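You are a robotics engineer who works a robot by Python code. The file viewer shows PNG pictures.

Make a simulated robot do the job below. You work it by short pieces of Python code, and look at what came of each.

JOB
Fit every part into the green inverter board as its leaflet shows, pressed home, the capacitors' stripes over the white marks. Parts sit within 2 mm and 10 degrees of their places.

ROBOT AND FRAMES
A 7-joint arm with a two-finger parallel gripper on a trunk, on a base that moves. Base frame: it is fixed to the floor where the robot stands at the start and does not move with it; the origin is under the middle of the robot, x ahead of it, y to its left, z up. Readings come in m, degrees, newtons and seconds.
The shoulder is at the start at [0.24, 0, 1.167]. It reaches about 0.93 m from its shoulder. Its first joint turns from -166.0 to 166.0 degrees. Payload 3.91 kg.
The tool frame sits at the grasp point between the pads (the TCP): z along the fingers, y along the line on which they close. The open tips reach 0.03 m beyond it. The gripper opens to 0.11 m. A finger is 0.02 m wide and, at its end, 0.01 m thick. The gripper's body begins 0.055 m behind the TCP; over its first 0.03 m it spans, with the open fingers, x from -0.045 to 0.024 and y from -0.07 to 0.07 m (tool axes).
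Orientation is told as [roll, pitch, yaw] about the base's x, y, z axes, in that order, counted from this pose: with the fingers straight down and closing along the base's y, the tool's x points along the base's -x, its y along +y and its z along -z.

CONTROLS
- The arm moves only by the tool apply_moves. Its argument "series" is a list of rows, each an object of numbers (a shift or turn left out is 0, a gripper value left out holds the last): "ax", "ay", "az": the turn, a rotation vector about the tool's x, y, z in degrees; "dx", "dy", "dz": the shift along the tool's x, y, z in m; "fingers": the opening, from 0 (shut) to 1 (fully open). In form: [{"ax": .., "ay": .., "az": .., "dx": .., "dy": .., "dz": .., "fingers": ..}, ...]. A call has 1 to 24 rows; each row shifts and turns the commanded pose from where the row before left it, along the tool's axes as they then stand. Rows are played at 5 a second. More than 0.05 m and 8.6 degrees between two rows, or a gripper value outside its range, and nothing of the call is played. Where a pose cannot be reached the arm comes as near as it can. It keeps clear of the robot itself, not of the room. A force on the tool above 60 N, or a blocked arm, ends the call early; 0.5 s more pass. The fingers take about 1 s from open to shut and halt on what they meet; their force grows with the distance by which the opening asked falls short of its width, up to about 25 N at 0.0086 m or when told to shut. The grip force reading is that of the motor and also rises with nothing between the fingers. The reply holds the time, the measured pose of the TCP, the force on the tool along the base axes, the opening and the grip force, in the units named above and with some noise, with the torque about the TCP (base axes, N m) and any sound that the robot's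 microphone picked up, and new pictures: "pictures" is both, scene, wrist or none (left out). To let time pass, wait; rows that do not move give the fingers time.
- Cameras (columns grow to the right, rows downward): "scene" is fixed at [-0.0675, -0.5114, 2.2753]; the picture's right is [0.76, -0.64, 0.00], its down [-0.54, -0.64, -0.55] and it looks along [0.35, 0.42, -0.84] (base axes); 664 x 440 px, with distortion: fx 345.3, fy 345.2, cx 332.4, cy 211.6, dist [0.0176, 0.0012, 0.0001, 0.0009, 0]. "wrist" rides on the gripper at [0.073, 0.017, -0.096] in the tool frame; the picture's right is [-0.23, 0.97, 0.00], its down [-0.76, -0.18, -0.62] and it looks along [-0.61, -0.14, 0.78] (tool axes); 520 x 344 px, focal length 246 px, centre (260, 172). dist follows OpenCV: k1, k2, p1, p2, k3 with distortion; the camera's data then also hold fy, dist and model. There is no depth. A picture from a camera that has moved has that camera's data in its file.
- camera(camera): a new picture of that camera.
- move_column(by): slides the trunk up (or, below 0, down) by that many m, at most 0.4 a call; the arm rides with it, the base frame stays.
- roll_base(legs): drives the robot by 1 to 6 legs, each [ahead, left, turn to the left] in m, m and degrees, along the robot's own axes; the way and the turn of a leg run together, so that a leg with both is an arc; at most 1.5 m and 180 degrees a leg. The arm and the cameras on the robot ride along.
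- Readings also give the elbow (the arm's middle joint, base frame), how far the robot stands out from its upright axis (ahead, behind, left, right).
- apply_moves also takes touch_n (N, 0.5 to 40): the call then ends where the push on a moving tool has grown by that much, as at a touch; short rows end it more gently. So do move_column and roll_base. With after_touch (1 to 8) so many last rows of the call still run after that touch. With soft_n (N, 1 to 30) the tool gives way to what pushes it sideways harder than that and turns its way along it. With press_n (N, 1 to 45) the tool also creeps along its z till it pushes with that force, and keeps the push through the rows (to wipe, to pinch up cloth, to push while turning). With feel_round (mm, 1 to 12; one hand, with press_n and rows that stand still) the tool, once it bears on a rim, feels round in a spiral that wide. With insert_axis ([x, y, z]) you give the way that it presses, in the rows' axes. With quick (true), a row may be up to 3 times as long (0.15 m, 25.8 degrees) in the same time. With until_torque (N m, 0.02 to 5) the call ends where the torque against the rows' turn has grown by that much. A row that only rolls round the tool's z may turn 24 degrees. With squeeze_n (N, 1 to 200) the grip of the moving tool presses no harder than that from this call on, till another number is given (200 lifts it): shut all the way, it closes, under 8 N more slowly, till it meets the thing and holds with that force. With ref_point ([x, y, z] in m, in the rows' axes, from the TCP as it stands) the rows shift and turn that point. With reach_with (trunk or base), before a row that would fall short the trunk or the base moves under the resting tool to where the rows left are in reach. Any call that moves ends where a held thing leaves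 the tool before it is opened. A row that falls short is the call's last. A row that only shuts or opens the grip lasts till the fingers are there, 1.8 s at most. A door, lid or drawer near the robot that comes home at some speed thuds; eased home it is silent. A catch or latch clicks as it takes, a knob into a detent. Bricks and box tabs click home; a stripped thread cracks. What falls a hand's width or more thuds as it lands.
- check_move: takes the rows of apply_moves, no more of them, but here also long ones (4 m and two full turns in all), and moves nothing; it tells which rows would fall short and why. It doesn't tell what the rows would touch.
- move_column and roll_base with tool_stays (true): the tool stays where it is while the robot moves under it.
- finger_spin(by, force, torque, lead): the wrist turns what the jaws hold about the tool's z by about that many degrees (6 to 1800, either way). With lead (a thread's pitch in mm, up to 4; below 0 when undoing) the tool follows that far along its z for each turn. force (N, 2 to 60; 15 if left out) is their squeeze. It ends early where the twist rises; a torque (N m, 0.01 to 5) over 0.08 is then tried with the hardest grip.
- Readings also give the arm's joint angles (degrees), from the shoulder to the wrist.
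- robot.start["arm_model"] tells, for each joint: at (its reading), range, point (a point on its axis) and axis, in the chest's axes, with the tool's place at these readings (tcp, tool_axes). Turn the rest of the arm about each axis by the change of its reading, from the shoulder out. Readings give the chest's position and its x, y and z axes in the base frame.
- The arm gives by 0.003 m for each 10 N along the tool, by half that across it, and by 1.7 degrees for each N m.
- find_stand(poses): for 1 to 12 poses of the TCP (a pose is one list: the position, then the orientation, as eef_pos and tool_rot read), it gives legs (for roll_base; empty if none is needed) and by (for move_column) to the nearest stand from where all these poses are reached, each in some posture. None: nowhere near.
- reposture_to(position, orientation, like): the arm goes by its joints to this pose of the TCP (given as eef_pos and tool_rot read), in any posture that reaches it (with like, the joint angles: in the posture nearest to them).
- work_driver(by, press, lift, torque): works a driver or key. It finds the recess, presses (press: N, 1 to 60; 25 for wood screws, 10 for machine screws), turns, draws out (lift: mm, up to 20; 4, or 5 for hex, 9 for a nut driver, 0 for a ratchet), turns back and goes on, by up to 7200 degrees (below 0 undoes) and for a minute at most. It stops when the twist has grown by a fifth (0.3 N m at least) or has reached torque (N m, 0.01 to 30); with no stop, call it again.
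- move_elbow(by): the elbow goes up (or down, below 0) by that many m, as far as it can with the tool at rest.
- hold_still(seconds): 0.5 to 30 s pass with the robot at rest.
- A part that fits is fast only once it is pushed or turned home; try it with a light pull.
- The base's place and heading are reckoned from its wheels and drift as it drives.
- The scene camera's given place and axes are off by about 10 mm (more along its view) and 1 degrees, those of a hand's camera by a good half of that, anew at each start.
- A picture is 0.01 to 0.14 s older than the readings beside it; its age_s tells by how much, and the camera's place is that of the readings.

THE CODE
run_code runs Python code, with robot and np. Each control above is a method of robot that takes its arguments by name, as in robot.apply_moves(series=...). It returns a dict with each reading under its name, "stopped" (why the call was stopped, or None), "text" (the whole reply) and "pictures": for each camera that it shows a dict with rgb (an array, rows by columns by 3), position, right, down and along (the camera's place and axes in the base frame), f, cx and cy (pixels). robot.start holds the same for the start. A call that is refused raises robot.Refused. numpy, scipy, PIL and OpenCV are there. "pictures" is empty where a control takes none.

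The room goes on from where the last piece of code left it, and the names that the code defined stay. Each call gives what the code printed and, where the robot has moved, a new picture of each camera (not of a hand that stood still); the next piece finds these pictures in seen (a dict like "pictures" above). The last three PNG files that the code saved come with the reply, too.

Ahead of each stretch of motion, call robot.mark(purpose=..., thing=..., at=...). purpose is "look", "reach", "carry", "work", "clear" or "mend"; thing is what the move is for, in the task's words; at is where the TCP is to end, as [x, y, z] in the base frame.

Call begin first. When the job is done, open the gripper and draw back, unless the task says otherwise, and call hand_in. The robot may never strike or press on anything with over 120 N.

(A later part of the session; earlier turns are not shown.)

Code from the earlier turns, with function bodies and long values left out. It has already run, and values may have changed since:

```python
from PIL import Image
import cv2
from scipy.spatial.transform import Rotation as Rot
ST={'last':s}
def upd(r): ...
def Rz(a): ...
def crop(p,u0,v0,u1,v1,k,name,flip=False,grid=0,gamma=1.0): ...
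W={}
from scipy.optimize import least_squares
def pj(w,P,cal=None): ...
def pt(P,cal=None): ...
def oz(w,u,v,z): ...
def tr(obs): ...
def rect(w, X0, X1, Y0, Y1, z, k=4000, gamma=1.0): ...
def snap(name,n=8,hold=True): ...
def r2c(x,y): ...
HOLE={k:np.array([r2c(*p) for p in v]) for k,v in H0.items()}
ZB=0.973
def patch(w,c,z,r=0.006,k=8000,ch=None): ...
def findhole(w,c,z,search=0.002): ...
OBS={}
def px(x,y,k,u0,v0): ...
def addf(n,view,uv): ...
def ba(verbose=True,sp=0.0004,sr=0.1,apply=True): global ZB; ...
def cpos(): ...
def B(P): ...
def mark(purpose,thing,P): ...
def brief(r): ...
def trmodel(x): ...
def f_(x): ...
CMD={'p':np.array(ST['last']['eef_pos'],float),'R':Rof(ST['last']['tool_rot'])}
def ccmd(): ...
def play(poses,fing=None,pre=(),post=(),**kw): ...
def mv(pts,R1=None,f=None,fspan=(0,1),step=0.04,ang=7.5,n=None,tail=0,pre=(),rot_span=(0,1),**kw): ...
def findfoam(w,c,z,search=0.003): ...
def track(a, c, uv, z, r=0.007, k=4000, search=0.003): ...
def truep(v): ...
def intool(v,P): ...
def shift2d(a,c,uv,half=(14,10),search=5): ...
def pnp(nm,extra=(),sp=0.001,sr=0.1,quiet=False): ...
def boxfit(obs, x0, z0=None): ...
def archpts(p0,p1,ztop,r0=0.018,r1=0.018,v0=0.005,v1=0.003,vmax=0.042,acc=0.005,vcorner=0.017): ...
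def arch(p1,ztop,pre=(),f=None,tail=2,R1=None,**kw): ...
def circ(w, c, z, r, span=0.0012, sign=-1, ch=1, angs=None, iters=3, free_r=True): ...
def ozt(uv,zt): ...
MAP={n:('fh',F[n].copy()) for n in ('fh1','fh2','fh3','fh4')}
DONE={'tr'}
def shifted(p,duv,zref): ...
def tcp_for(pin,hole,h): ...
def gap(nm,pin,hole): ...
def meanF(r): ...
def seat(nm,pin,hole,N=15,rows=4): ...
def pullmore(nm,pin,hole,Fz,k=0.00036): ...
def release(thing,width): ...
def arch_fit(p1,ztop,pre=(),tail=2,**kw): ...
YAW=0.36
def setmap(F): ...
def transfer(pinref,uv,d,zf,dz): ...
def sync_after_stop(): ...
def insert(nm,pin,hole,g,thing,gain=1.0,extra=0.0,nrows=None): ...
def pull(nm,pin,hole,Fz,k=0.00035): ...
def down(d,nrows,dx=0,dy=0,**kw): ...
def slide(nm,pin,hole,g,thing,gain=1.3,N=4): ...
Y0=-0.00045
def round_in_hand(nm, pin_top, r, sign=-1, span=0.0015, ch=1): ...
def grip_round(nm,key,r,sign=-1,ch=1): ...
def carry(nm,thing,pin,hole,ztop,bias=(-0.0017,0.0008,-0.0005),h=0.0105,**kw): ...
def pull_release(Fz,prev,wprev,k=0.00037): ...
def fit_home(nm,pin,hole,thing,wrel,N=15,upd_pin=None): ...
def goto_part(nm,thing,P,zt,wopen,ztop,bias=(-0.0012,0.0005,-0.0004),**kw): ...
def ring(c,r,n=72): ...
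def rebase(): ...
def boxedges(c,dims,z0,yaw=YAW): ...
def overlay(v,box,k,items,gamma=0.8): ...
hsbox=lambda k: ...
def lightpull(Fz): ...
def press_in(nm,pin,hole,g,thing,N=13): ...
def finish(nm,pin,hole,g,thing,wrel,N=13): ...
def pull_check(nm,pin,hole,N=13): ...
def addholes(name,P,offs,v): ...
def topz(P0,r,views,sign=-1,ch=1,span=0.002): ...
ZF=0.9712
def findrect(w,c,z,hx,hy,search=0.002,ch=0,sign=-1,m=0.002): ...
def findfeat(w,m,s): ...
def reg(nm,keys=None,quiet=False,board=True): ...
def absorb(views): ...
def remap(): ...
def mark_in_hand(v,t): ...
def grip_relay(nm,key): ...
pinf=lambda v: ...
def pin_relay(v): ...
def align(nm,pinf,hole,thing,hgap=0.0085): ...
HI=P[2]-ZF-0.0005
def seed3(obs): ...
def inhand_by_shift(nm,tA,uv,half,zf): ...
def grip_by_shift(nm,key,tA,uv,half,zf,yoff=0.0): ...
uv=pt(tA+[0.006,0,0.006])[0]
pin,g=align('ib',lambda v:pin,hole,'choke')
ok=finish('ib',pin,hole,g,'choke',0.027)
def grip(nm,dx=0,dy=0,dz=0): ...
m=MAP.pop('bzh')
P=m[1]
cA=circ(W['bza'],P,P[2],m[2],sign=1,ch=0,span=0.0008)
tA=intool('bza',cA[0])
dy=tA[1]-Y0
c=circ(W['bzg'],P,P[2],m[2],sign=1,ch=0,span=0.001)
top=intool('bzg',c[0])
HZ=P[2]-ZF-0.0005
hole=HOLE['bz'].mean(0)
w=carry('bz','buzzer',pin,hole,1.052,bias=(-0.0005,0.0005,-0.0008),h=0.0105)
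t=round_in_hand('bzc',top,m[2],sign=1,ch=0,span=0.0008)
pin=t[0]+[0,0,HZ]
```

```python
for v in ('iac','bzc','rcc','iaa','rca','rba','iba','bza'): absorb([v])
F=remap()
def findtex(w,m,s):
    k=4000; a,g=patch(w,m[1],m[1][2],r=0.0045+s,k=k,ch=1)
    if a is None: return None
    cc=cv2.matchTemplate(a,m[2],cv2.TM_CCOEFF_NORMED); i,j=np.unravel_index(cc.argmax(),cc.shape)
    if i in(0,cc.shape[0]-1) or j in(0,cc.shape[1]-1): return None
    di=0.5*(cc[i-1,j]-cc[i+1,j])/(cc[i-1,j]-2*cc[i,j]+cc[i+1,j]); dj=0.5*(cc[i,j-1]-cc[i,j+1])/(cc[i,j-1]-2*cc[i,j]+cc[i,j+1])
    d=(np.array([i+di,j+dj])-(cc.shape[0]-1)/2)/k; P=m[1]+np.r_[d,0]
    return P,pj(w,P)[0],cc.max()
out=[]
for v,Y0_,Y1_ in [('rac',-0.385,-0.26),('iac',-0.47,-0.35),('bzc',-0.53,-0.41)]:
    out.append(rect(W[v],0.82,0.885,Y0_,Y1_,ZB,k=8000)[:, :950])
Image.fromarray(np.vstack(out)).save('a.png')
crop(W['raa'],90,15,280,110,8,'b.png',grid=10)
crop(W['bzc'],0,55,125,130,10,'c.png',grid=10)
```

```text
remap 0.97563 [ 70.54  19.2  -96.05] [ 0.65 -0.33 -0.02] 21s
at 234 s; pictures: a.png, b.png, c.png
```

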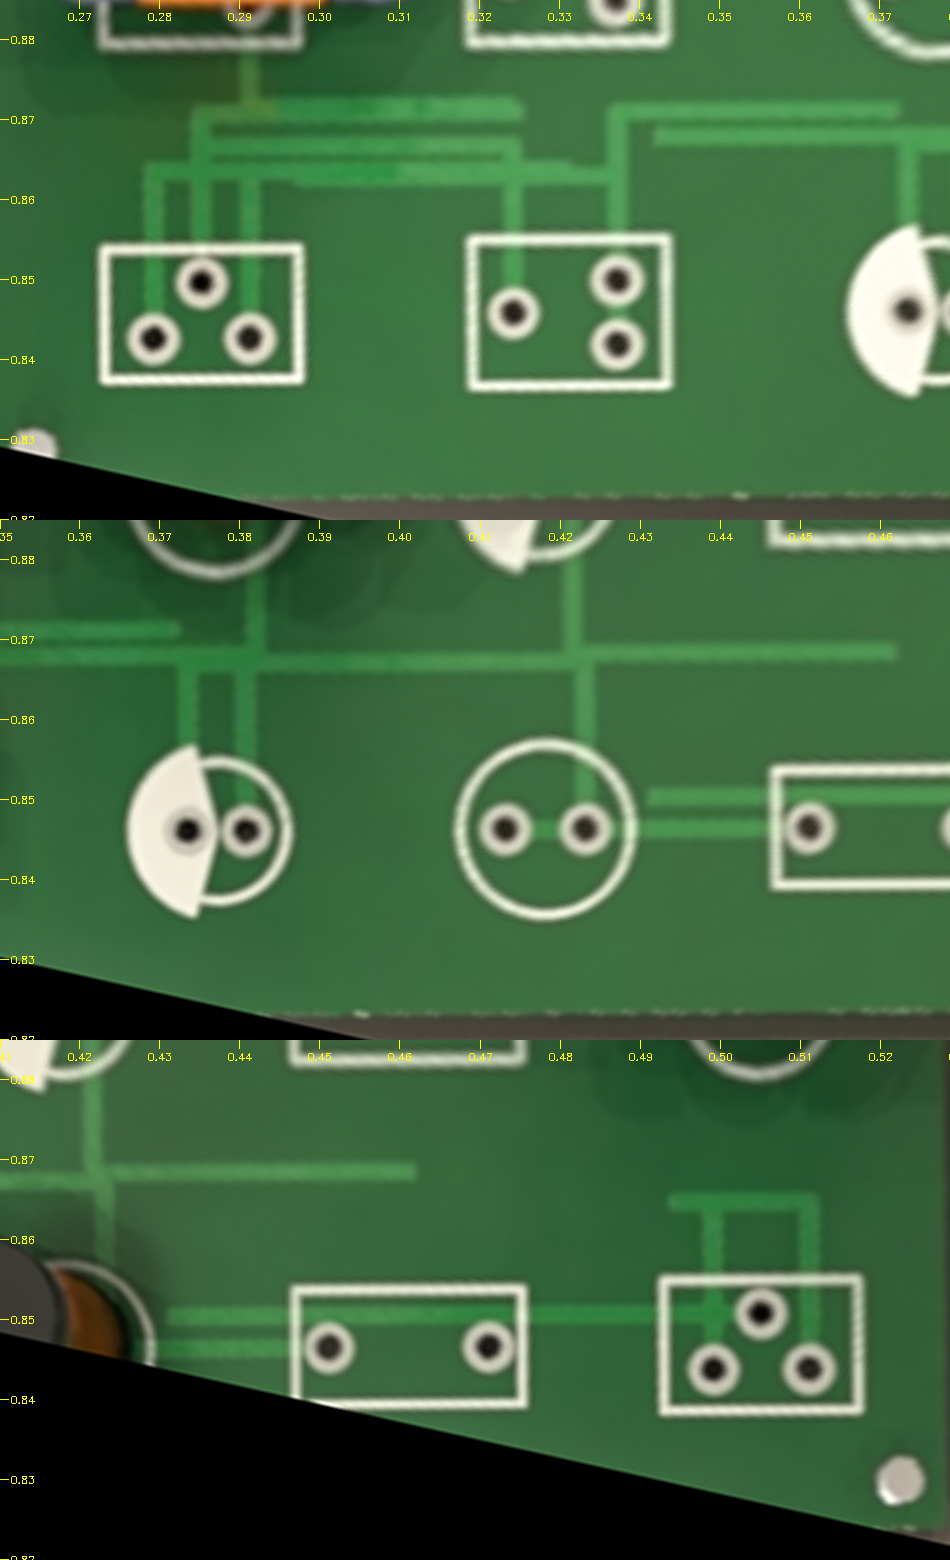

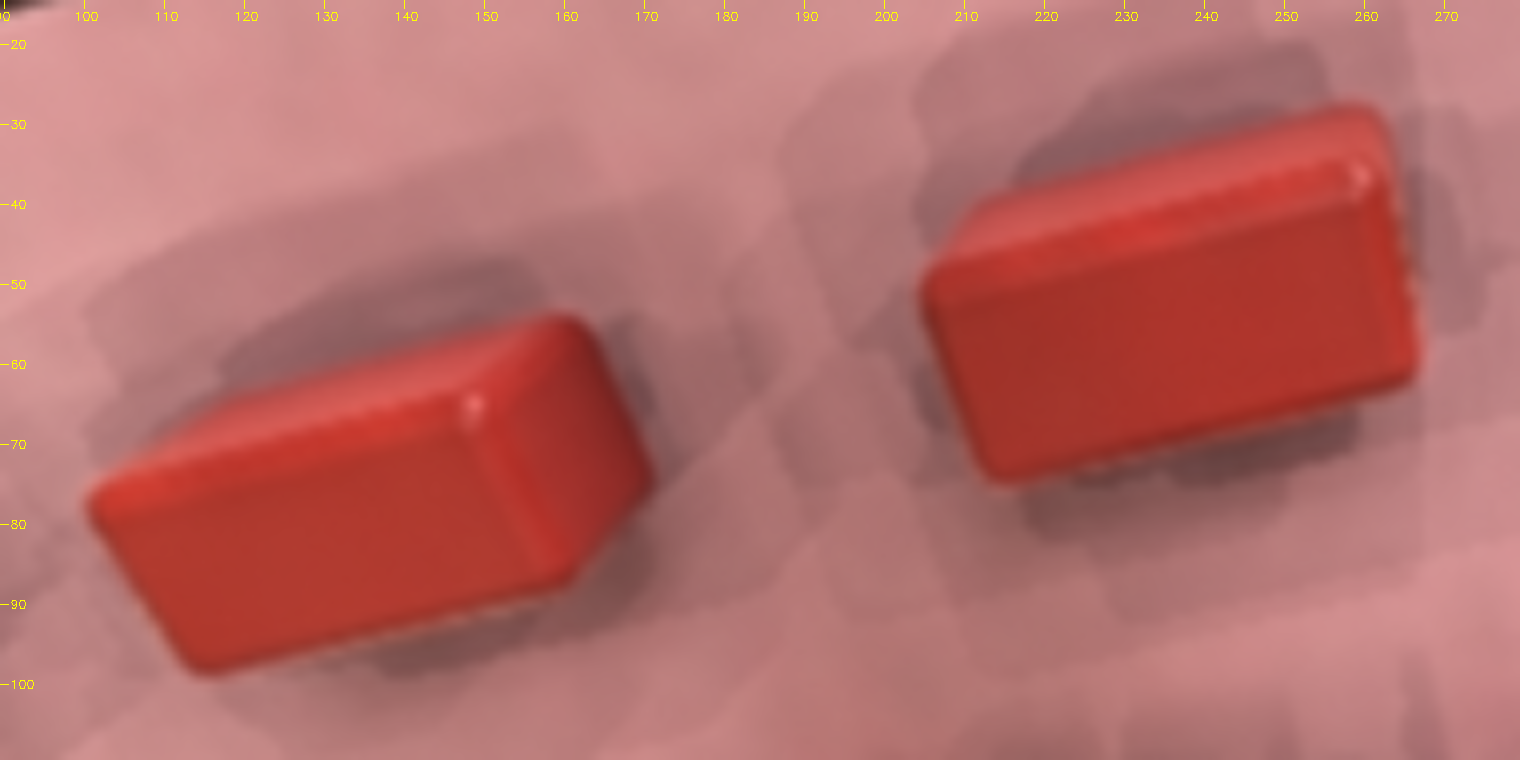

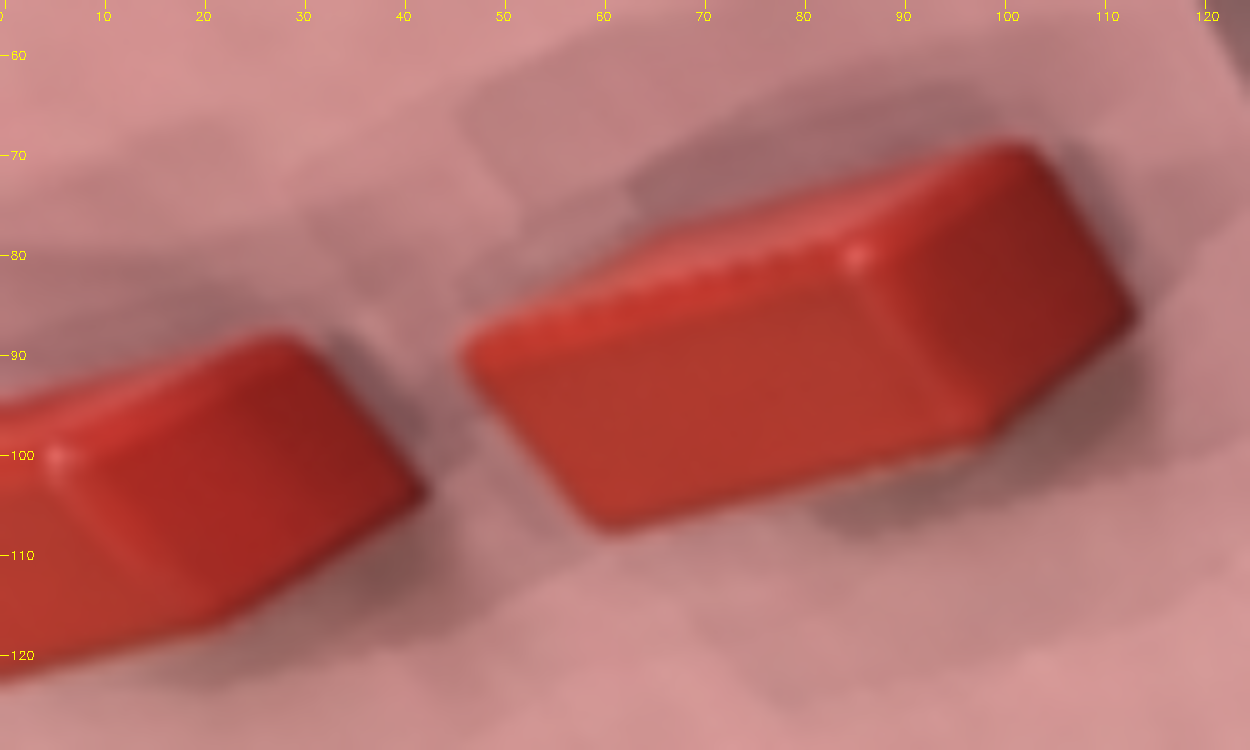

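```python
for v,pts_ in [('rac',[(0.8635,-0.2795),(0.871,-0.2855),(0.871,-0.3245),(0.8628,-0.3245),(0.8628,-0.337),(0.871,-0.338),(0.8685,-0.3425),(0.870,-0.372),(0.8538,-0.273),(0.8376,-0.273),(0.8376,-0.2975),(0.855,-0.319),(0.8367,-0.319),(0.8367,-0.3435)]),
               ('iac',[(0.8675,-0.381),(0.868,-0.4225),(0.8685,-0.461),(0.8535,-0.447),(0.8395,-0.447),(0.837,-0.374)]),
               ('bzc',[(0.8645,-0.499),(0.8645,-0.511),(0.8535,-0.475),(0.8395,-0.4752),(0.855,-0.493),(0.839,-0.493),(0.839,-0.5175),(0.855,-0.5175)])]:
    for i,c in enumerate(pts_):
        a,g=patch(W[v],np.array(c),ZB,r=0.0045,k=4000,ch=1)
        if a is not None: MAP['x%s%d'%(v,i)]=('tex',np.r_[c,ZB],a)
for v in ('rbc','rcc','iac','ibc','bzc'):
    e=[]
    for n,m in MAP.items():
        if m[0]=='tex':
            h=findtex(W[v],m,0.002)
            if h is not None and h[2]>0.9: e.append((h[0]-m[1])[:2]*1e3)
    print(v,len(e),np.mean(e,0).round(2),np.std(e,0).round(2))
from scipy.spatial import ConvexHull
def redcontour(w,c0):
    im=np.clip(w['rgb'],1,255); q=im[...,1]/im[...,0]; k=4
    uv=pj(w,c0)[0]; u0,v0=max(int(uv[0])-55,0),max(int(uv[1])-45,0)
    a=cv2.resize(q[v0:v0+90,u0:u0+110].astype(np.float32),None,fx=k,fy=k,interpolation=cv2.INTER_CUBIC)
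    mask=(a<0.53).astype(np.uint8); cs,_=cv2.findContours(mask,cv2.RETR_EXTERNAL,cv2.CHAIN_APPROX_NONE)
    cc=((uv-[u0,v0]+.5)*k); cs=[c for c in cs if cv2.pointPolygonTest(c,(float(cc[0]),float(cc[1])),False)>0]
    if not cs: return None
    C=(cs[0][::4,0]+.5)/k-.5+[u0,v0]; return C[(C[:,1]>1)&(C[:,0]>1)&(C[:,0]<518)]
SPH=Rot.random(120,random_state=1).apply([0,0,1])
def redres(w,C,x,rr=0.0015):
    X,Y,dx,dy,h=x; P_=np.array([[sx*(dx/2-rr),sy*(dy/2-rr),z] for sx in(-1,1) for sy in(-1,1) for z in(rr,h-rr)])@Rz(YAW).T+[X,Y,ZF+0.0005]
    uv=pj(w,(P_[:,None,:]+rr*SPH[None]).reshape(-1,3)); eq=ConvexHull(uv).equations
    return (C@eq[:,:2].T+eq[:,2]).max(1)
RED={}
for n,Y,vs in [('qa',-0.596,['o3','raa','rba','bzc','mc']),('qb',-0.647,['o3','raa','rba','rca'])]:
    Cs=[(W[v],redcontour(W[v],[0.8485,Y,0.98])) for v in vs]; Cs=[c for c in Cs if c[1] is not None]
    res=least_squares(lambda x:np.concatenate([redres(w_,C,x) for w_,C in Cs]),[0.8485,Y,0.012,0.026,0.016],x_scale=1e-3,loss='soft_l1',f_scale=0.3,diff_step=None)
    print(n,res.x.round(5),np.sqrt(np.mean(res.fun**2)).round(2),len(Cs)); RED[n]=res.x
hole=HOLE['bz'].mean(0); reg('bzc')
pin,g=align('bz',lambda v:pin,hole,'buzzer')
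ok=finish('bz',pin,hole,g,'buzzer',0.024)
if ok:
    DONE.add('bz')
    w=goto_part('qa','red capacitor',RED['qa'],1.0072,0.036,1.046,bias=(-0.0003,0.0005,0))
    crop(w,170,70,350,200,6,'a.png',grid=20,gamma=0.8)
```

```text
rbc 19 [-0.02  0.03] [0.05 0.04]
rcc 16 [0.03 0.02] [0.03 0.07]
iac 18 [-0.01  0.04] [0.05 0.08]
ibc 16 [-0.02  0.05] [0.05 0.08]
bzc 11 [0.01 0.02] [0.04 0.02]
qa [ 0.8483 -0.5953  0.0116  0.0254  0.0193] 0.84 4
qb [ 0.8485 -0.6451  0.0116  0.0253  0.0197] 0.75 4
bzc n 34 fix [ 0.63  0.44 -0.11] [-0.01 -0.01  0.1 ] rms px 0.06
  gap [ -0.79  -0.32 -12.16]
t 235.1 pos [ 0.8912 -0.5042  1.016 ] rot [0.0, -0.1, 19.1] F [-0.3 -0.5 -0.1] M [-0.01  0.   -0.02] open 0.0138 grip 24.3 stop None
    err mm [-0.3  0.8 -0.8]
  cmd [-0.79  0.  ] gap [ 0.07  0.23 -7.55]
t 236.5 pos [ 0.8912 -0.5039  1.0084] rot [0.0, -0.2, 19.1] F [ 0.2 -0.5 13.5] M [-0.03  0.09  0.01] open 0.0138 grip 24.8 stop None
    ['mean force: [0.65, 0.08, 7.86]', 'heard: snap']
  pressed gap [-0.49  0.1  -0.15] snap True
  pull [(5.4, -1.6)] gap [-0.5   0.09 -0.16] held True
t 238.6 pos [ 0.8912 -0.5039  1.0084] rot [0.1, -0.3, 19.2] F [ 0.4  0.3 -0.6] M [-0.01  0.   -0.04] open 0.0236 grip 0.0 stop None
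    ['mean force: [0.34, -0.52, 0.02]']
    err mm [-0.3  1.1 -1. ]
DONE bz
t 241.5 pos [ 0.8489 -0.5939  1.0067] rot [-0.2, 0.1, 19.3] F [-0.5  0.7  0.2] M [-0.01  0.01 -0.01] open 0.0362 grip 0.0 stop None
    ['mean force: [-0.01, 0.33, 0.29]']
    err mm [ 0.3  1.4 -0.5]
qaa n 27 fix [0.2  0.27 0.25] [ 0.06 -0.04  0.02] rms px 0.15
  feats ['fra0', 'fra1', 'fra2', 'frc0', 'frc1', 'frc2', 'sA0', 'sA1', 'sB0', 'sB1', 'fia0', 'fia1', 'fib1', 'xiac2', 'xbzc0', 'xbzc1', 'xbzc2', 'xbzc4', 'xbzc5', 'xbzc6', 'xbzc7'] true-cmd [ 0.5  1.7 -0.2]
at 242 s; pictures: scene, wrist, a.png
```

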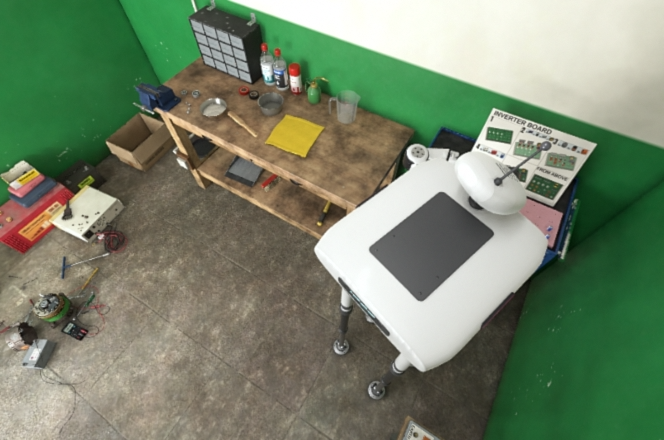

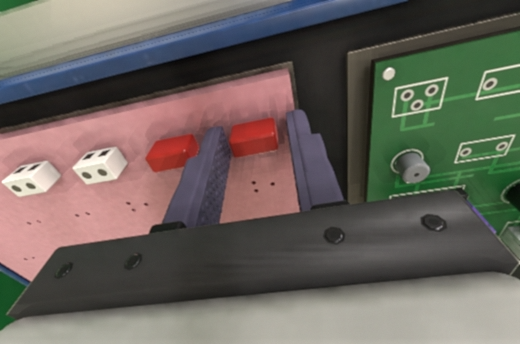

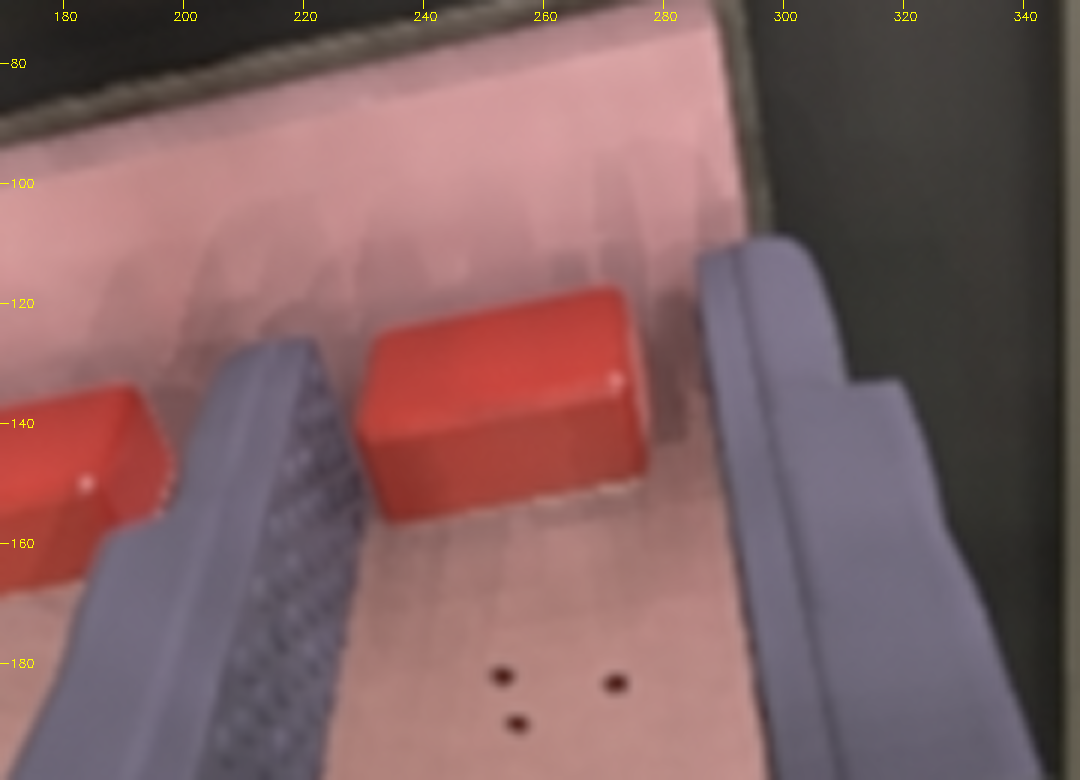

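```python
def red_do(nm,key,thing='red capacitor',bias=(0,0.0015,0),ztop=1.05):
    x=RED[nm].copy(); C=redcontour(W[nm+'a'],[x[0],x[1],0.98])
    res=least_squares(lambda y:redres(W[nm+'a'],C,np.r_[y,x[2:]]),x[:2],x_scale=1e-3,loss='soft_l1',f_scale=0.3); print('  refit',((res.x-x[:2])*1e3).round(2))
    c=0.5*(res.x+x[:2]); tA=intool(nm+'a',np.r_[c,ZF+0.0005]); uv=pt(tA+[0.003,0,-0.011])[0]
    pin,_=grip_by_shift(nm,None,tA,uv,(27,20),tA[2]-0.011)
    print('  pin y from shift',round(pin[1]*1e3,2)); pin[1]=Y0
    hole=HOLE[key].mean(0)
    carry(nm,thing,pin,hole,ztop,bias=bias,h=0.0108)
    print('  slip',shift2d(nm+'g',nm+'c',uv,(18,20),3).round(2))
    pin,g=align(nm,lambda v:pin,hole,thing)
    ok=finish(nm,pin,hole,g,thing,0.035)
    if ok: DONE.add(key)
    return ok
ok=red_do('qa','rd1')
if ok:
    w=goto_part('qb','red capacitor',RED['qb'],1.0072,0.036,1.046,bias=(0,0.001,0))
    addholes('fqa',RED['qa'],[(0,0.01),(0,-0.01)],'qba')
```

```text
refit [-0.17  0.15]
  in tool [ 0.85 -1.48 35.26] dy -1.03
t 242.4 pos [ 0.8492 -0.5944  1.0069] rot [0.1, 0.1, 19.3] F [ 0.7 -0.9  0.2] M [ 0.06 -0.01  0.  ] open 0.0249 grip 25.1 stop None
    err mm [ 0.6  1.5 -0.3]
qag n 27 fix [0.16 0.4  0.32] [-0.01  0.04  0.02] rms px 0.15
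  shift [ 1.9  -1.07] dz 0.27 -> [ 1.13 -0.33 35.53]
  pin y from shift -0.33
t 245.5 pos [ 0.8911 -0.4623  1.0225] rot [0.1, 0.1, 19.3] F [-0.1 -1.5  0.6] M [-0.03  0.03 -0.01] open 0.0249 grip 25.1 stop None
    ['mean force: [0.03, 0.16, -0.15]']
    err mm [ 0.1 -0.3  0.6]
qac n 34 fix [-0.22  0.46  0.43] [-0.15  0.06 -0.05] rms px 0.19
  true-cmd [-0.1  0.1  1. ]
  slip [0.11 0.25]
  gap [ -0.06   1.39 -11.78]
t 246.4 pos [ 0.8902 -0.4606  1.0185] rot [0.1, 0.0, 19.3] F [-0.1  0.4 -0.4] M [0.03 0.01 0.  ] open 0.0249 grip 24.8 stop None
    err mm [-0.7 -0.  -0.2]
  cmd [-0.06  1.39] gap [ 0.4  -0.12 -9.19]
t 247.8 pos [ 0.8904 -0.4588  1.0116] rot [0.1, 0.0, 19.2] F [-0.3  0.   9.1] M [ 0.01  0.04 -0.08] open 0.0249 grip 25.1 stop None
    ['mean force: [-0.04, 0.07, 5.18]', 'heard: snap']
  pressed gap [ 0.09 -0.04  0.03] snap True
  pull [(5.4, -2.21)] gap [ 0.11 -0.04  0.04] held True
t 249.6 pos [ 0.8899 -0.4608  1.0122] rot [0.1, 0.0, 19.2] F [-0.6 -0.4  0.8] M [-0.01  0.03  0.05] open 0.0348 grip 0.0 stop None
    ['mean force: [0.75, 0.91, -0.63]']
    err mm [-1.  -0.2 -0.6]
DONE qa
t 253.1 pos [ 0.8482 -0.6457  1.0065] rot [0.1, 0.0, 19.2] F [-0.2  0.5  0. ] M [0.03 0.04 0.  ] open 0.0348 grip 0.3 stop None
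    ['mean force: [-0.26, -0.01, -0.58]']
    err mm [-0.3 -0.  -0.7]
qba n 13 fix [0.04 0.25 1.07] [ 0.11 -0.08  0.02] rms px 0.18
  feats ['fra0', 'frb0', 'frb1', 'frb2', 'sA0', 'sA1', 'sB0', 'sB1', 'fia0', 'fia1', 'fib0', 'xbzc1', 'xbzc7'] true-cmd [-0.3  0.2  0.4]
  foam hole fqa 0 [ 0.8484 -0.585   0.9712]
  foam hole fqa 1 [ 0.8485 -0.605   0.9712]
at 253 s; pictures: scene, wrist
```

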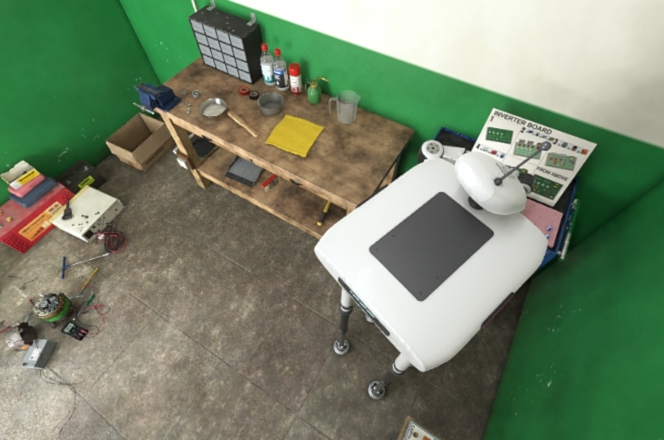

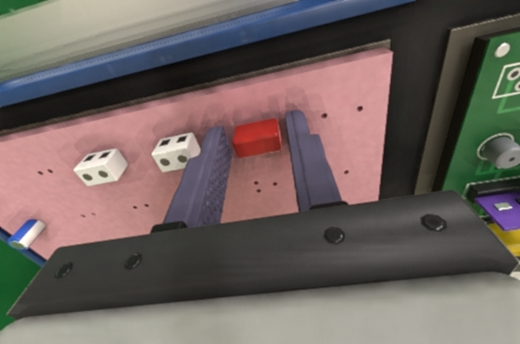

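```python
_fin=finish
def red_do(nm,key,thing='red capacitor',bias=(0,0.0012,0.0005),ztop=1.046):
    x=RED[nm].copy(); C=redcontour(W[nm+'a'],[x[0],x[1],0.98])
    res=least_squares(lambda y:redres(W[nm+'a'],C,np.r_[y,x[2:]]),x[:2],x_scale=1e-3,loss='soft_l1',f_scale=0.3); print('  refit',((res.x-x[:2])*1e3).round(2))
    c=0.5*(res.x+x[:2])+[0.0002,0]; tA=intool(nm+'a',np.r_[c,ZF+0.0005]); uv=pt(tA+[0.003,0,-0.011])[0]
    pin,_=grip_by_shift(nm,None,tA,uv,(27,20),tA[2]-0.011); pin[1]=Y0
    hole=HOLE[key].mean(0)
    carry(nm,thing,pin,hole,ztop,bias=bias,h=0.0108)
    print('  slip',shift2d(nm+'g',nm+'c',uv,(18,20),3).round(2))
    pin,g=align(nm,lambda v:pin,hole,thing)
    ok=finish(nm,pin,hole,g,thing,0.033)
    if ok: DONE.add(key)
    return ok
ok=red_do('qb','rd2')
if ok:
    w=goto_part('ta','terminal block',0.5*(MAP['sA0'][1]+MAP['sA1'][1]),1.007,0.033,1.046,bias=(-0.0003,0.0002,0.0002))
    addholes('fqb',RED['qb'],[(0,0.01),(0,-0.01)],'taa')
    crop(w,170,70,350,200,6,'a.png',grid=20,gamma=0.9)
```

```text
refit [-0.2  -0.05]
  in tool [-0.34  0.15 35.87] dy 0.6
t 253.9 pos [ 0.8482 -0.6457  1.0065] rot [0.1, 0.0, 19.2] F [0.4 1.1 0.8] M [0.   0.03 0.  ] open 0.0255 grip 25.2 stop None
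    ['mean force: [0.12, 0.04, 0.02]']
    err mm [-0.3 -0.  -0.7]
qbg n 18 fix [0.08 0.21 1.08] [ 0.12 -0.06  0.02] rms px 0.20
  shift [-0.76  0.54] dz 0.01 -> [-0.59 -0.35 35.88]
t 257.2 pos [ 0.846  -0.4617  1.0222] rot [0.1, 0.0, 19.2] F [-0.7  0.   0. ] M [0.   0.   0.01] open 0.0255 grip 24.9 stop None
    ['mean force: [-0.03, -0.35, -0.08]']
    err mm [-0.3  0.2  0.4]
qbc n 25 fix [-0.63  0.7   0.09] [-0.03 -0.14 -0.04] rms px 0.23
  true-cmd [-0.9  0.9  0.5]
  slip [-0.21  0.21]
  gap [  0.59   0.28 -10.77]
t 258.1 pos [ 0.8451 -0.4605  1.0186] rot [0.1, 0.0, 19.2] F [-0.5 -0.6 -0.2] M [0.03 0.01 0.  ] open 0.0255 grip 25.0 stop None
    err mm [-1.7  1.1 -0.9]
  cmd [0.59 0.28] gap [ 0.54  0.14 -7.99]
t 259.5 pos [ 0.847  -0.4606  1.0102] rot [0.1, -0.1, 19.2] F [1.1 0.1 7.7] M [-0.03  0.01  0.01] open 0.0251 grip 25.0 stop None
    ['mean force: [1.07, 0.67, 5.12]', 'heard: snap']
  pressed gap [-0.29  0.04  0.17] snap True
  pull [(5.4, -6.14)] gap [-0.23 -0.11 -0.94] held True
CHECK
at 260 s; pictures: scene, wrist
```

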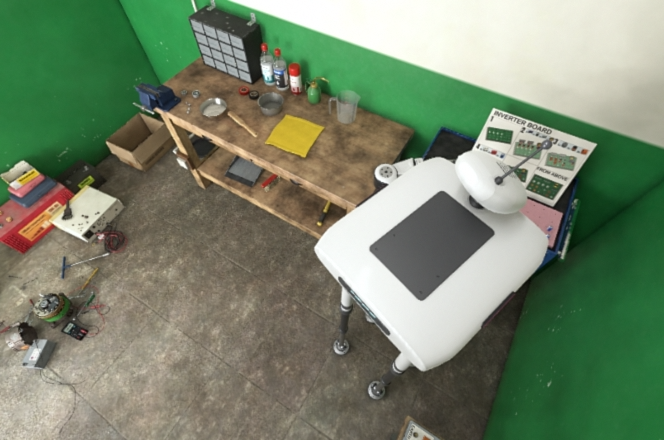

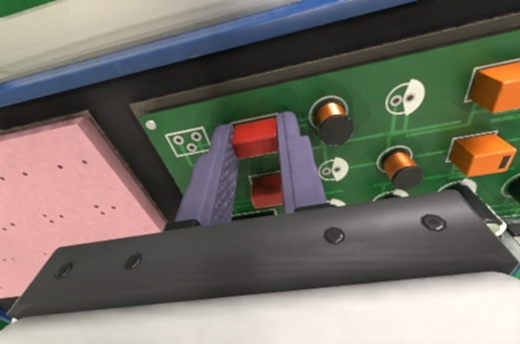

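```python
def pull_check(nm,pin,hole,N=13):
    z0=cpos()[2]; Fz=ST['last']['force'][2]; d=(min(N,Fz+1.5)+3)*0.00033
    r=upd(robot.apply_moves(series=[{'dz':-d*0.6},{'dz':-d*0.4},{'dx':0.0},{'dx':0.0}])); f=meanF(r)[2]; log=[(round(d*1e3,1),float(f))]; held=f<-1.5
    for t in range(3):
        if held or cpos()[2]-z0>0.001: break
        d2=(f+3.0)*(0.00042 if t==0 else 0.00036)
        r=upd(robot.apply_moves(series=[{'dz':-d2},{'dx':0.0},{'dx':0.0}])); f=meanF(r)[2]; log.append((round(float(d2)*1e3,1),float(f))); held=f<-1.5
    snap(nm+'q',hold=False,n=1); reg(nm+'q',quiet=True); g=gap(nm+'q',pin,hole)
    c=ccmd(); CMD['p']=B([c[0],c[1],cpos()[2]+0.0005-f*0.0003])
    print('  pull',log,'gap',(g*1e3).round(2),'held',held)
    return held,g
hole=HOLE['rd2'].mean(0); pin=intool('qbp',np.r_[hole,ZB])
mark('mend','red capacitor',cpos()-[0,0,0.001])
r=upd(robot.apply_moves(series=[{'dx':0.0}]*5,press_n=13)); brief(r)
snap('qbr',hold=False,n=3); reg('qbr',quiet=True); g1=gap('qbr',pin,hole); print(g1*1e3, shift2d('qbp','qbr',(255,137),(18,16),3))
if g1[2]>-0.0002:
    held,g2=pull_check('qb',pin,hole)
    if held and g2[2]>-0.00025:
        play([],pre=release('red capacitor',0.033)); DONE.add('rd2')
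        w=goto_part('ta','terminal block',0.5*(MAP['sA0'][1]+MAP['sA1'][1]),1.0072,0.033,1.046,bias=(-0.0003,0.0002,0.0))
        addholes('fqb',RED['qb'],[(0,0.01),(0,-0.01)],'taa')
        crop(w,170,70,350,200,6,'a.png',grid=20,gamma=0.9)
```

```text
t 261.6 pos [ 0.8454 -0.4603  1.0105] rot [0.1, -0.4, 19.2] F [ 1.8  1.2 13.7] M [-0.08 -0.06 -0.04] open 0.0251 grip 25.3 stop None
    ['mean force: [3.42, 0.44, 10.5]']
[ 0.045  -0.4963  0.4055] [1.0972 0.0122]
  pull [(5.3, -3.1)] gap [ 0.03 -0.5   0.32] held True
t 264.1 pos [ 0.8452 -0.4612  1.0106] rot [0.0, 0.0, 19.1] F [ 0.3 -0.1 -0.4] M [ 0.03 -0.02 -0.01] open 0.033 grip 0.1 stop None
    ['mean force: [0.36, 0.76, -1.01]']
    err mm [-1.7  0.4 -1.3]
t 267.8 pos [ 0.8483 -0.6959  1.0055] rot [0.0, 0.0, 19.1] F [ 0.3 -0.  -0.3] M [ 0.01 -0.    0.01] open 0.033 grip 0.0 stop None
    ['mean force: [-0.21, -0.16, -0.25]']
    err mm [-1.  -0.9 -1.7]
taa n 15 fix [-0.02  0.59  0.5 ] [ 0.13 -0.08  0.07] rms px 0.21
  feats ['fra0', 'fra1', 'fra2', 'frb0', 'frc0', 'frc1', 'frc2', 'sA0', 'sA1', 'sB0', 'sB1', 'fib0', 'fib1', 'fqa0', 'fqa1'] true-cmd [-1.  -0.3 -1.2]
  foam hole fqb 0 [ 0.8487 -0.6351  0.9712]
  foam hole fqb 1 [ 0.8489 -0.6552  0.9712]
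at 268 s; pictures: scene, wrist, a.png
```

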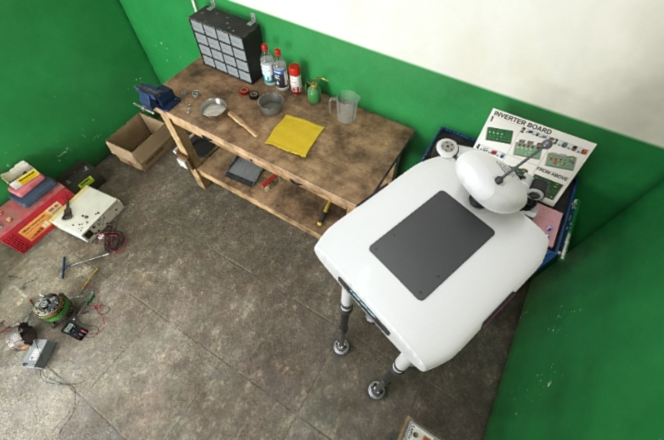

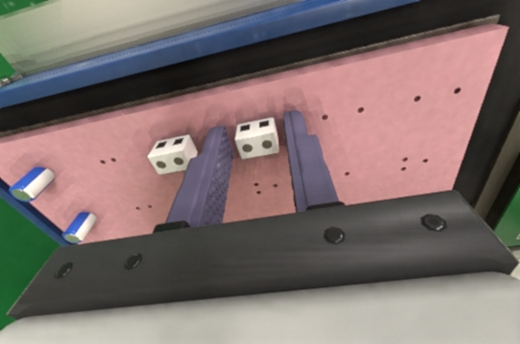

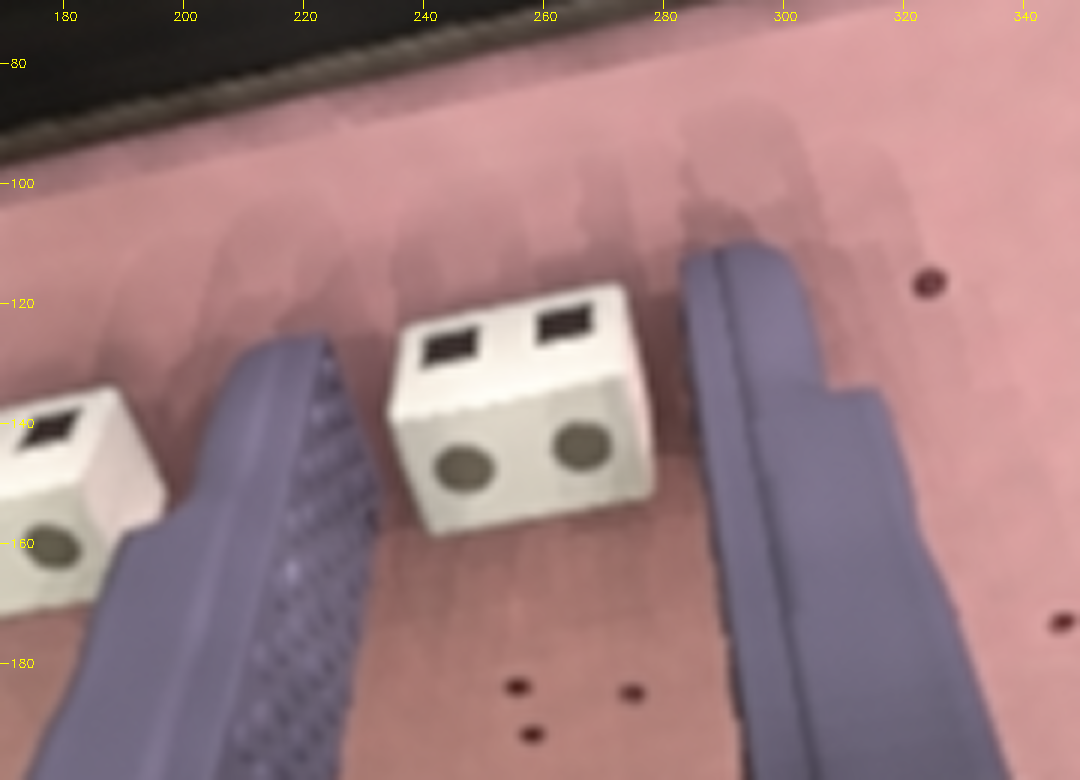

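```python
def press_in(nm,pin,hole,g,thing,N=13):
    mark('work',thing,ccmd()+g)
    r=upd(robot.apply_moves(series=[{'dx':0.0}]*7,press_n=N)); brief(r); heard='snap' in r['text']
    snap(nm+'p',hold=False,n=3); reg(nm+'p',quiet=True); g=gap(nm+'p',pin,hole); print('  pressed gap',(g*1e3).round(2),'snap',heard)
    return heard,g
def term_do(nm,s_,key,bias,ztop):
    ms=[MAP.pop(s_+'0'),MAP.pop(s_+'1')]; P=0.5*(ms[0][1]+ms[1][1]); HT=P[2]-ZF-0.0005
    def scr(v): return [intool(v,circ(W[v],m[1],m[1][2],m[2],sign=1,ch=0,span=0.0012,iters=4)[0]) for m in ms]
    tA=np.mean(scr(nm+'a'),0); dy=tA[1]-Y0; print('  in tool',(tA*1e3).round(2))
    grip(nm+'g',dy=(dy-0.0004*np.sign(dy)) if abs(dy)>0.0008 else 0)
    ts=scr(nm+'g'); print('  gripped',(np.array(ts)*1e3).round(2))
    pin=np.mean(ts,0)+[0,0,HT]; hole=HOLE[key][:2].mean(0)+(Rz(YAW)@[0.003,0,0])[:2]
    carry(nm,'terminal block',pin,hole,ztop,bias=bias,h=0.0108)
    def pf(v):
        t=[round_in_hand(v,q,ms[0][2],sign=1,ch=0,span=0.001)[0] for q in ts]; print('  in hand',(np.array(t)*1e3).round(2)); return np.mean(t,0)+[0,0,HT]
    pin,g=align(nm,pf,hole,'terminal block')
    ok=finish(nm,pin,hole,g,'terminal block',0.032)
    if ok: DONE.add(key)
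    return ok,P
ok,P=term_do('ta','sA','te1',(-0.001,0.0005,-0.0003),1.052)
if ok:
    w=goto_part('tb','terminal block',0.5*(MAP['sB0'][1]+MAP['sB1'][1]),1.0072,0.033,1.05,bias=(-0.0008,-0.0004,-0.0003))
    addholes('fta',P,[(-0.003,0.006),(-0.003,-0.006),(0.004,0)],'tba'); print(P)
```

```text
in tool [-0.77  0.03 17.77]
t 268.6 pos [ 0.8483 -0.6959  1.0055] rot [0.0, 0.0, 19.1] F [0.1 0.7 0.6] M [ 0.   -0.02 -0.02] open 0.0209 grip 25.0 stop None
    ['mean force: [-0.09, -0.07, -0.04]']
    err mm [-1.  -0.9 -1.7]
tag n 16 fix [0.08 0.6  0.58] [ 0.11 -0.05  0.06] rms px 0.18
  gripped [[-0.72  5.11 17.85]
 [-0.76 -5.91 17.82]]
t 273.3 pos [ 0.8421 -0.2845  1.0187] rot [0.0, 0.0, 19.1] F [ 0.1 -0.9 -0.4] M [0.02 0.06 0.  ] open 0.0209 grip 25.1 stop None
    ['mean force: [-0.2, -0.3, -0.46]']
    err mm [-4.   0.8 -2.4]
tac n 8 fix [1.47 0.59 0.84] [ 0.04 -0.09  0.  ] rms px 0.07
  true-cmd [-2.6  1.4 -1.6]
  in hand [[-0.75  5.16 17.85]
 [-0.91 -5.92 17.83]]
  gap [ 1.19 -0.9  -9.53]
t 274.1 pos [ 0.8451 -0.2841  1.018 ] rot [0.0, 0.0, 19.1] F [-0.2  0.6  0.5] M [ 0.03 -0.02 -0.01] open 0.0209 grip 25.3 stop None
    err mm [-2.2  1.4 -2.1]
  cmd [ 1.19 -0.2 ] gap [-0.52 -0.51 -8.24]
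t 275.7 pos [ 0.8445 -0.2857  1.0095] rot [0.0, -0.1, 19.0] F [ 2.2 -2.9 12.2] M [-0.07  0.04  0.03] open 0.0209 grip 24.6 stop None
    ['mean force: [0.42, -0.81, 8.64]', 'heard: snap']
  pressed gap [-0.44  0.27  0.22] snap True
  pull [(5.3, -4.6)] gap [-0.29  0.22  0.07] held True
t 278.5 pos [ 0.844  -0.2837  1.0132] rot [0.0, -0.1, 19.1] F [-0.4 -0.1  0.8] M [-0.03  0.01 -0.01] open 0.032 grip 0.0 stop None
    ['mean force: [0.19, -0.21, 0.0]']
    err mm [-3.4  1.8  1.7]
DONE ta
t 283.8 pos [ 0.8488 -0.7457  1.0059] rot [0.0, -0.1, 19.2] F [-0.   0.2  0.3] M [0.02 0.03 0.  ] open 0.032 grip 0.0 stop None
    ['mean force: [0.52, -0.14, 0.11]']
    err mm [-1.   0.5 -1.6]
tba n 13 fix [-0.57  0.94  0.14] [ 0.12 -0.05  0.01] rms px 0.18
  feats ['fm0', 'fra1', 'fra2', 'frb0', 'frb1', 'frb2', 'frc0', 'sB0', 'sB1', 'fia0', 'fia1', 'fqb0', 'fqb1'] true-cmd [-1.6  1.4 -1.5]
  foam hole fta 0 [ 0.8461 -0.6891  0.9712]
  foam hole fta 1 [ 0.846  -0.701   0.9712]
  foam hole fta 2 [ 0.853  -0.6949  0.9712]
[ 0.849  -0.6953  0.9882]
at 284 s; pictures: scene, wrist
```

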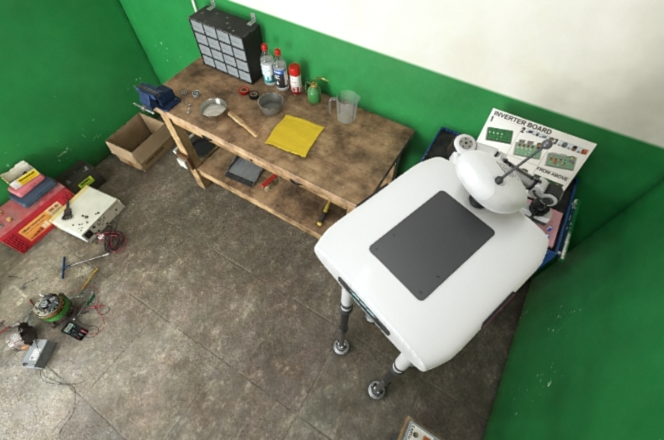

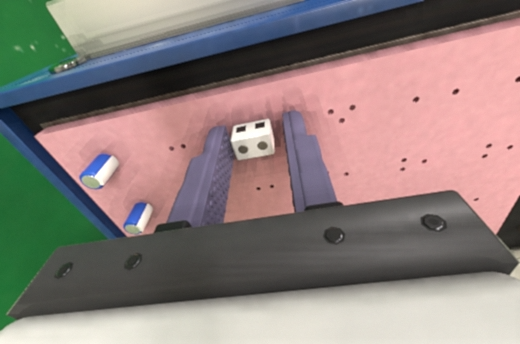

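```python
def term_do(nm,s_,key,bias,ztop):
    ms=[MAP.pop(s_+'0'),MAP.pop(s_+'1')]; P=0.5*(ms[0][1]+ms[1][1]); HT=P[2]-ZF-0.0005
    def scr(v): return [intool(v,circ(W[v],m[1],m[1][2],m[2],sign=1,ch=0,span=0.0012,iters=4)[0]) for m in ms]
    tA=np.mean(scr(nm+'a'),0); dy=tA[1]-Y0; print('  in tool',(tA*1e3).round(2))
    grip(nm+'g',dy=(dy-0.0004*np.sign(dy)) if abs(dy)>0.0008 else 0,dz=0.001)
    ts=scr(nm+'g'); print('  gripped',(np.array(ts)*1e3).round(2))
    pin=np.mean(ts,0)+[0,0,HT]; hole=HOLE[key][:2].mean(0)+(Rz(YAW)@[0.003,0,0])[:2]
    carry(nm,'terminal block',pin,hole,ztop,bias=bias,h=0.0108)
    def pf(v):
        t=[round_in_hand(v,q,ms[0][2],sign=1,ch=0,span=0.001)[0] for q in ts]; print('  in hand',(np.array(t)*1e3).round(2)); return np.mean(t,0)+[0,0,HT]
    pin,g=align(nm,pf,hole,'terminal block')
    ok=finish(nm,pin,hole,g,'terminal block',0.030)
    if ok: DONE.add(key)
    return ok,P
ok,P=term_do('tb','sB','te2',(-0.0015,0.002,-0.001),1.046)
if ok:
    w=goto_part('ba','blue capacitor',MAP['ba'][1],1.0078,0.024,1.05,bias=(-0.0015,0.0005,-0.001))
    addholes('ftb',P,[(-0.003,0.006),(-0.003,-0.006),(0.004,0)],'baa'); print(P)
    crop(w,170,70,350,200,6,'a.png',grid=20,gamma=0.9)
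```

```text
in tool [-0.74 -2.44 17.26]
t 284.7 pos [ 0.8472 -0.7461  1.007 ] rot [0.0, -0.1, 19.1] F [ 0.7 -1.4 -0.5] M [-0.03  0.03 -0.02] open 0.0209 grip 25.1 stop None
    err mm [-2.7  1.6 -1.5]
tbg n 15 fix [0.11 0.41 0.19] [ 0.04 -0.08  0.1 ] rms px 0.15
  gripped [[-1.8   5.27 18.42]
 [-1.91 -5.72 18.43]]
t 288.4 pos [ 0.8446 -0.5058  1.022 ] rot [0.0, -0.1, 19.1] F [-0.1 -0.5 -0.1] M [-0.01  0.01 -0.01] open 0.0209 grip 24.8 stop None
    ['mean force: [0.33, -0.05, -0.72]']
    err mm [-2.2  1.1 -0.9]
tbc n 23 fix [-0.27  0.61 -0.29] [ 0.04 -0.27  0.02] rms px 0.25
  true-cmd [-2.4  1.7 -1.2]
  in hand [[-1.81  5.27 18.42]
 [-1.83 -5.68 18.43]]
  gap [  0.48   0.25 -10.59]
t 290.0 pos [ 0.8451 -0.5059  1.0111] rot [0.2, -0.3, 19.1] F [ 1.7  1.9 11.8] M [ 0.07  0.06 -0.01] open 0.0209 grip 24.7 stop None
    ['mean force: [0.8, 1.16, 7.1]', 'heard: snap']
  pressed gap [ 0.19 -0.31 -0.12] snap True
  pull [(5.3, -2.91)] gap [ 0.16 -0.23 -0.13] held True
t 292.9 pos [ 0.8435 -0.5045  1.0167] rot [0.3, -0.2, 19.1] F [-0.4 -0.1  0.6] M [0.   0.01 0.  ] open 0.0299 grip 0.0 stop None
    ['mean force: [0.1, 0.04, 0.18]']
    err mm [-3.3  2.4  4.2]
DONE tb
t 297.9 pos [ 0.8952 -0.846   1.0087] rot [0.1, -0.3, 19.3] F [ 0.4  0.4 -0.7] M [-0.01 -0.01 -0.02] open 0.025 grip 0.1 stop None
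    ['mean force: [0.23, -0.18, -0.32]']
    err mm [-1.9  1.  -0.1]
baa n 11 fix [-0.08  0.28  0.09] [ 0.09 -0.23  0.03] rms px 0.18
  feats ['fc01', 'fc10', 'fc11', 'ba', 'fc20', 'fc21', 'bb', 'fia0', 'fia1', 'fib0', 'fib1'] true-cmd [-2.   1.3 -0. ]
[ 0.8491 -0.747   0.9888]
at 298 s; pictures: scene, wrist, a.png
```

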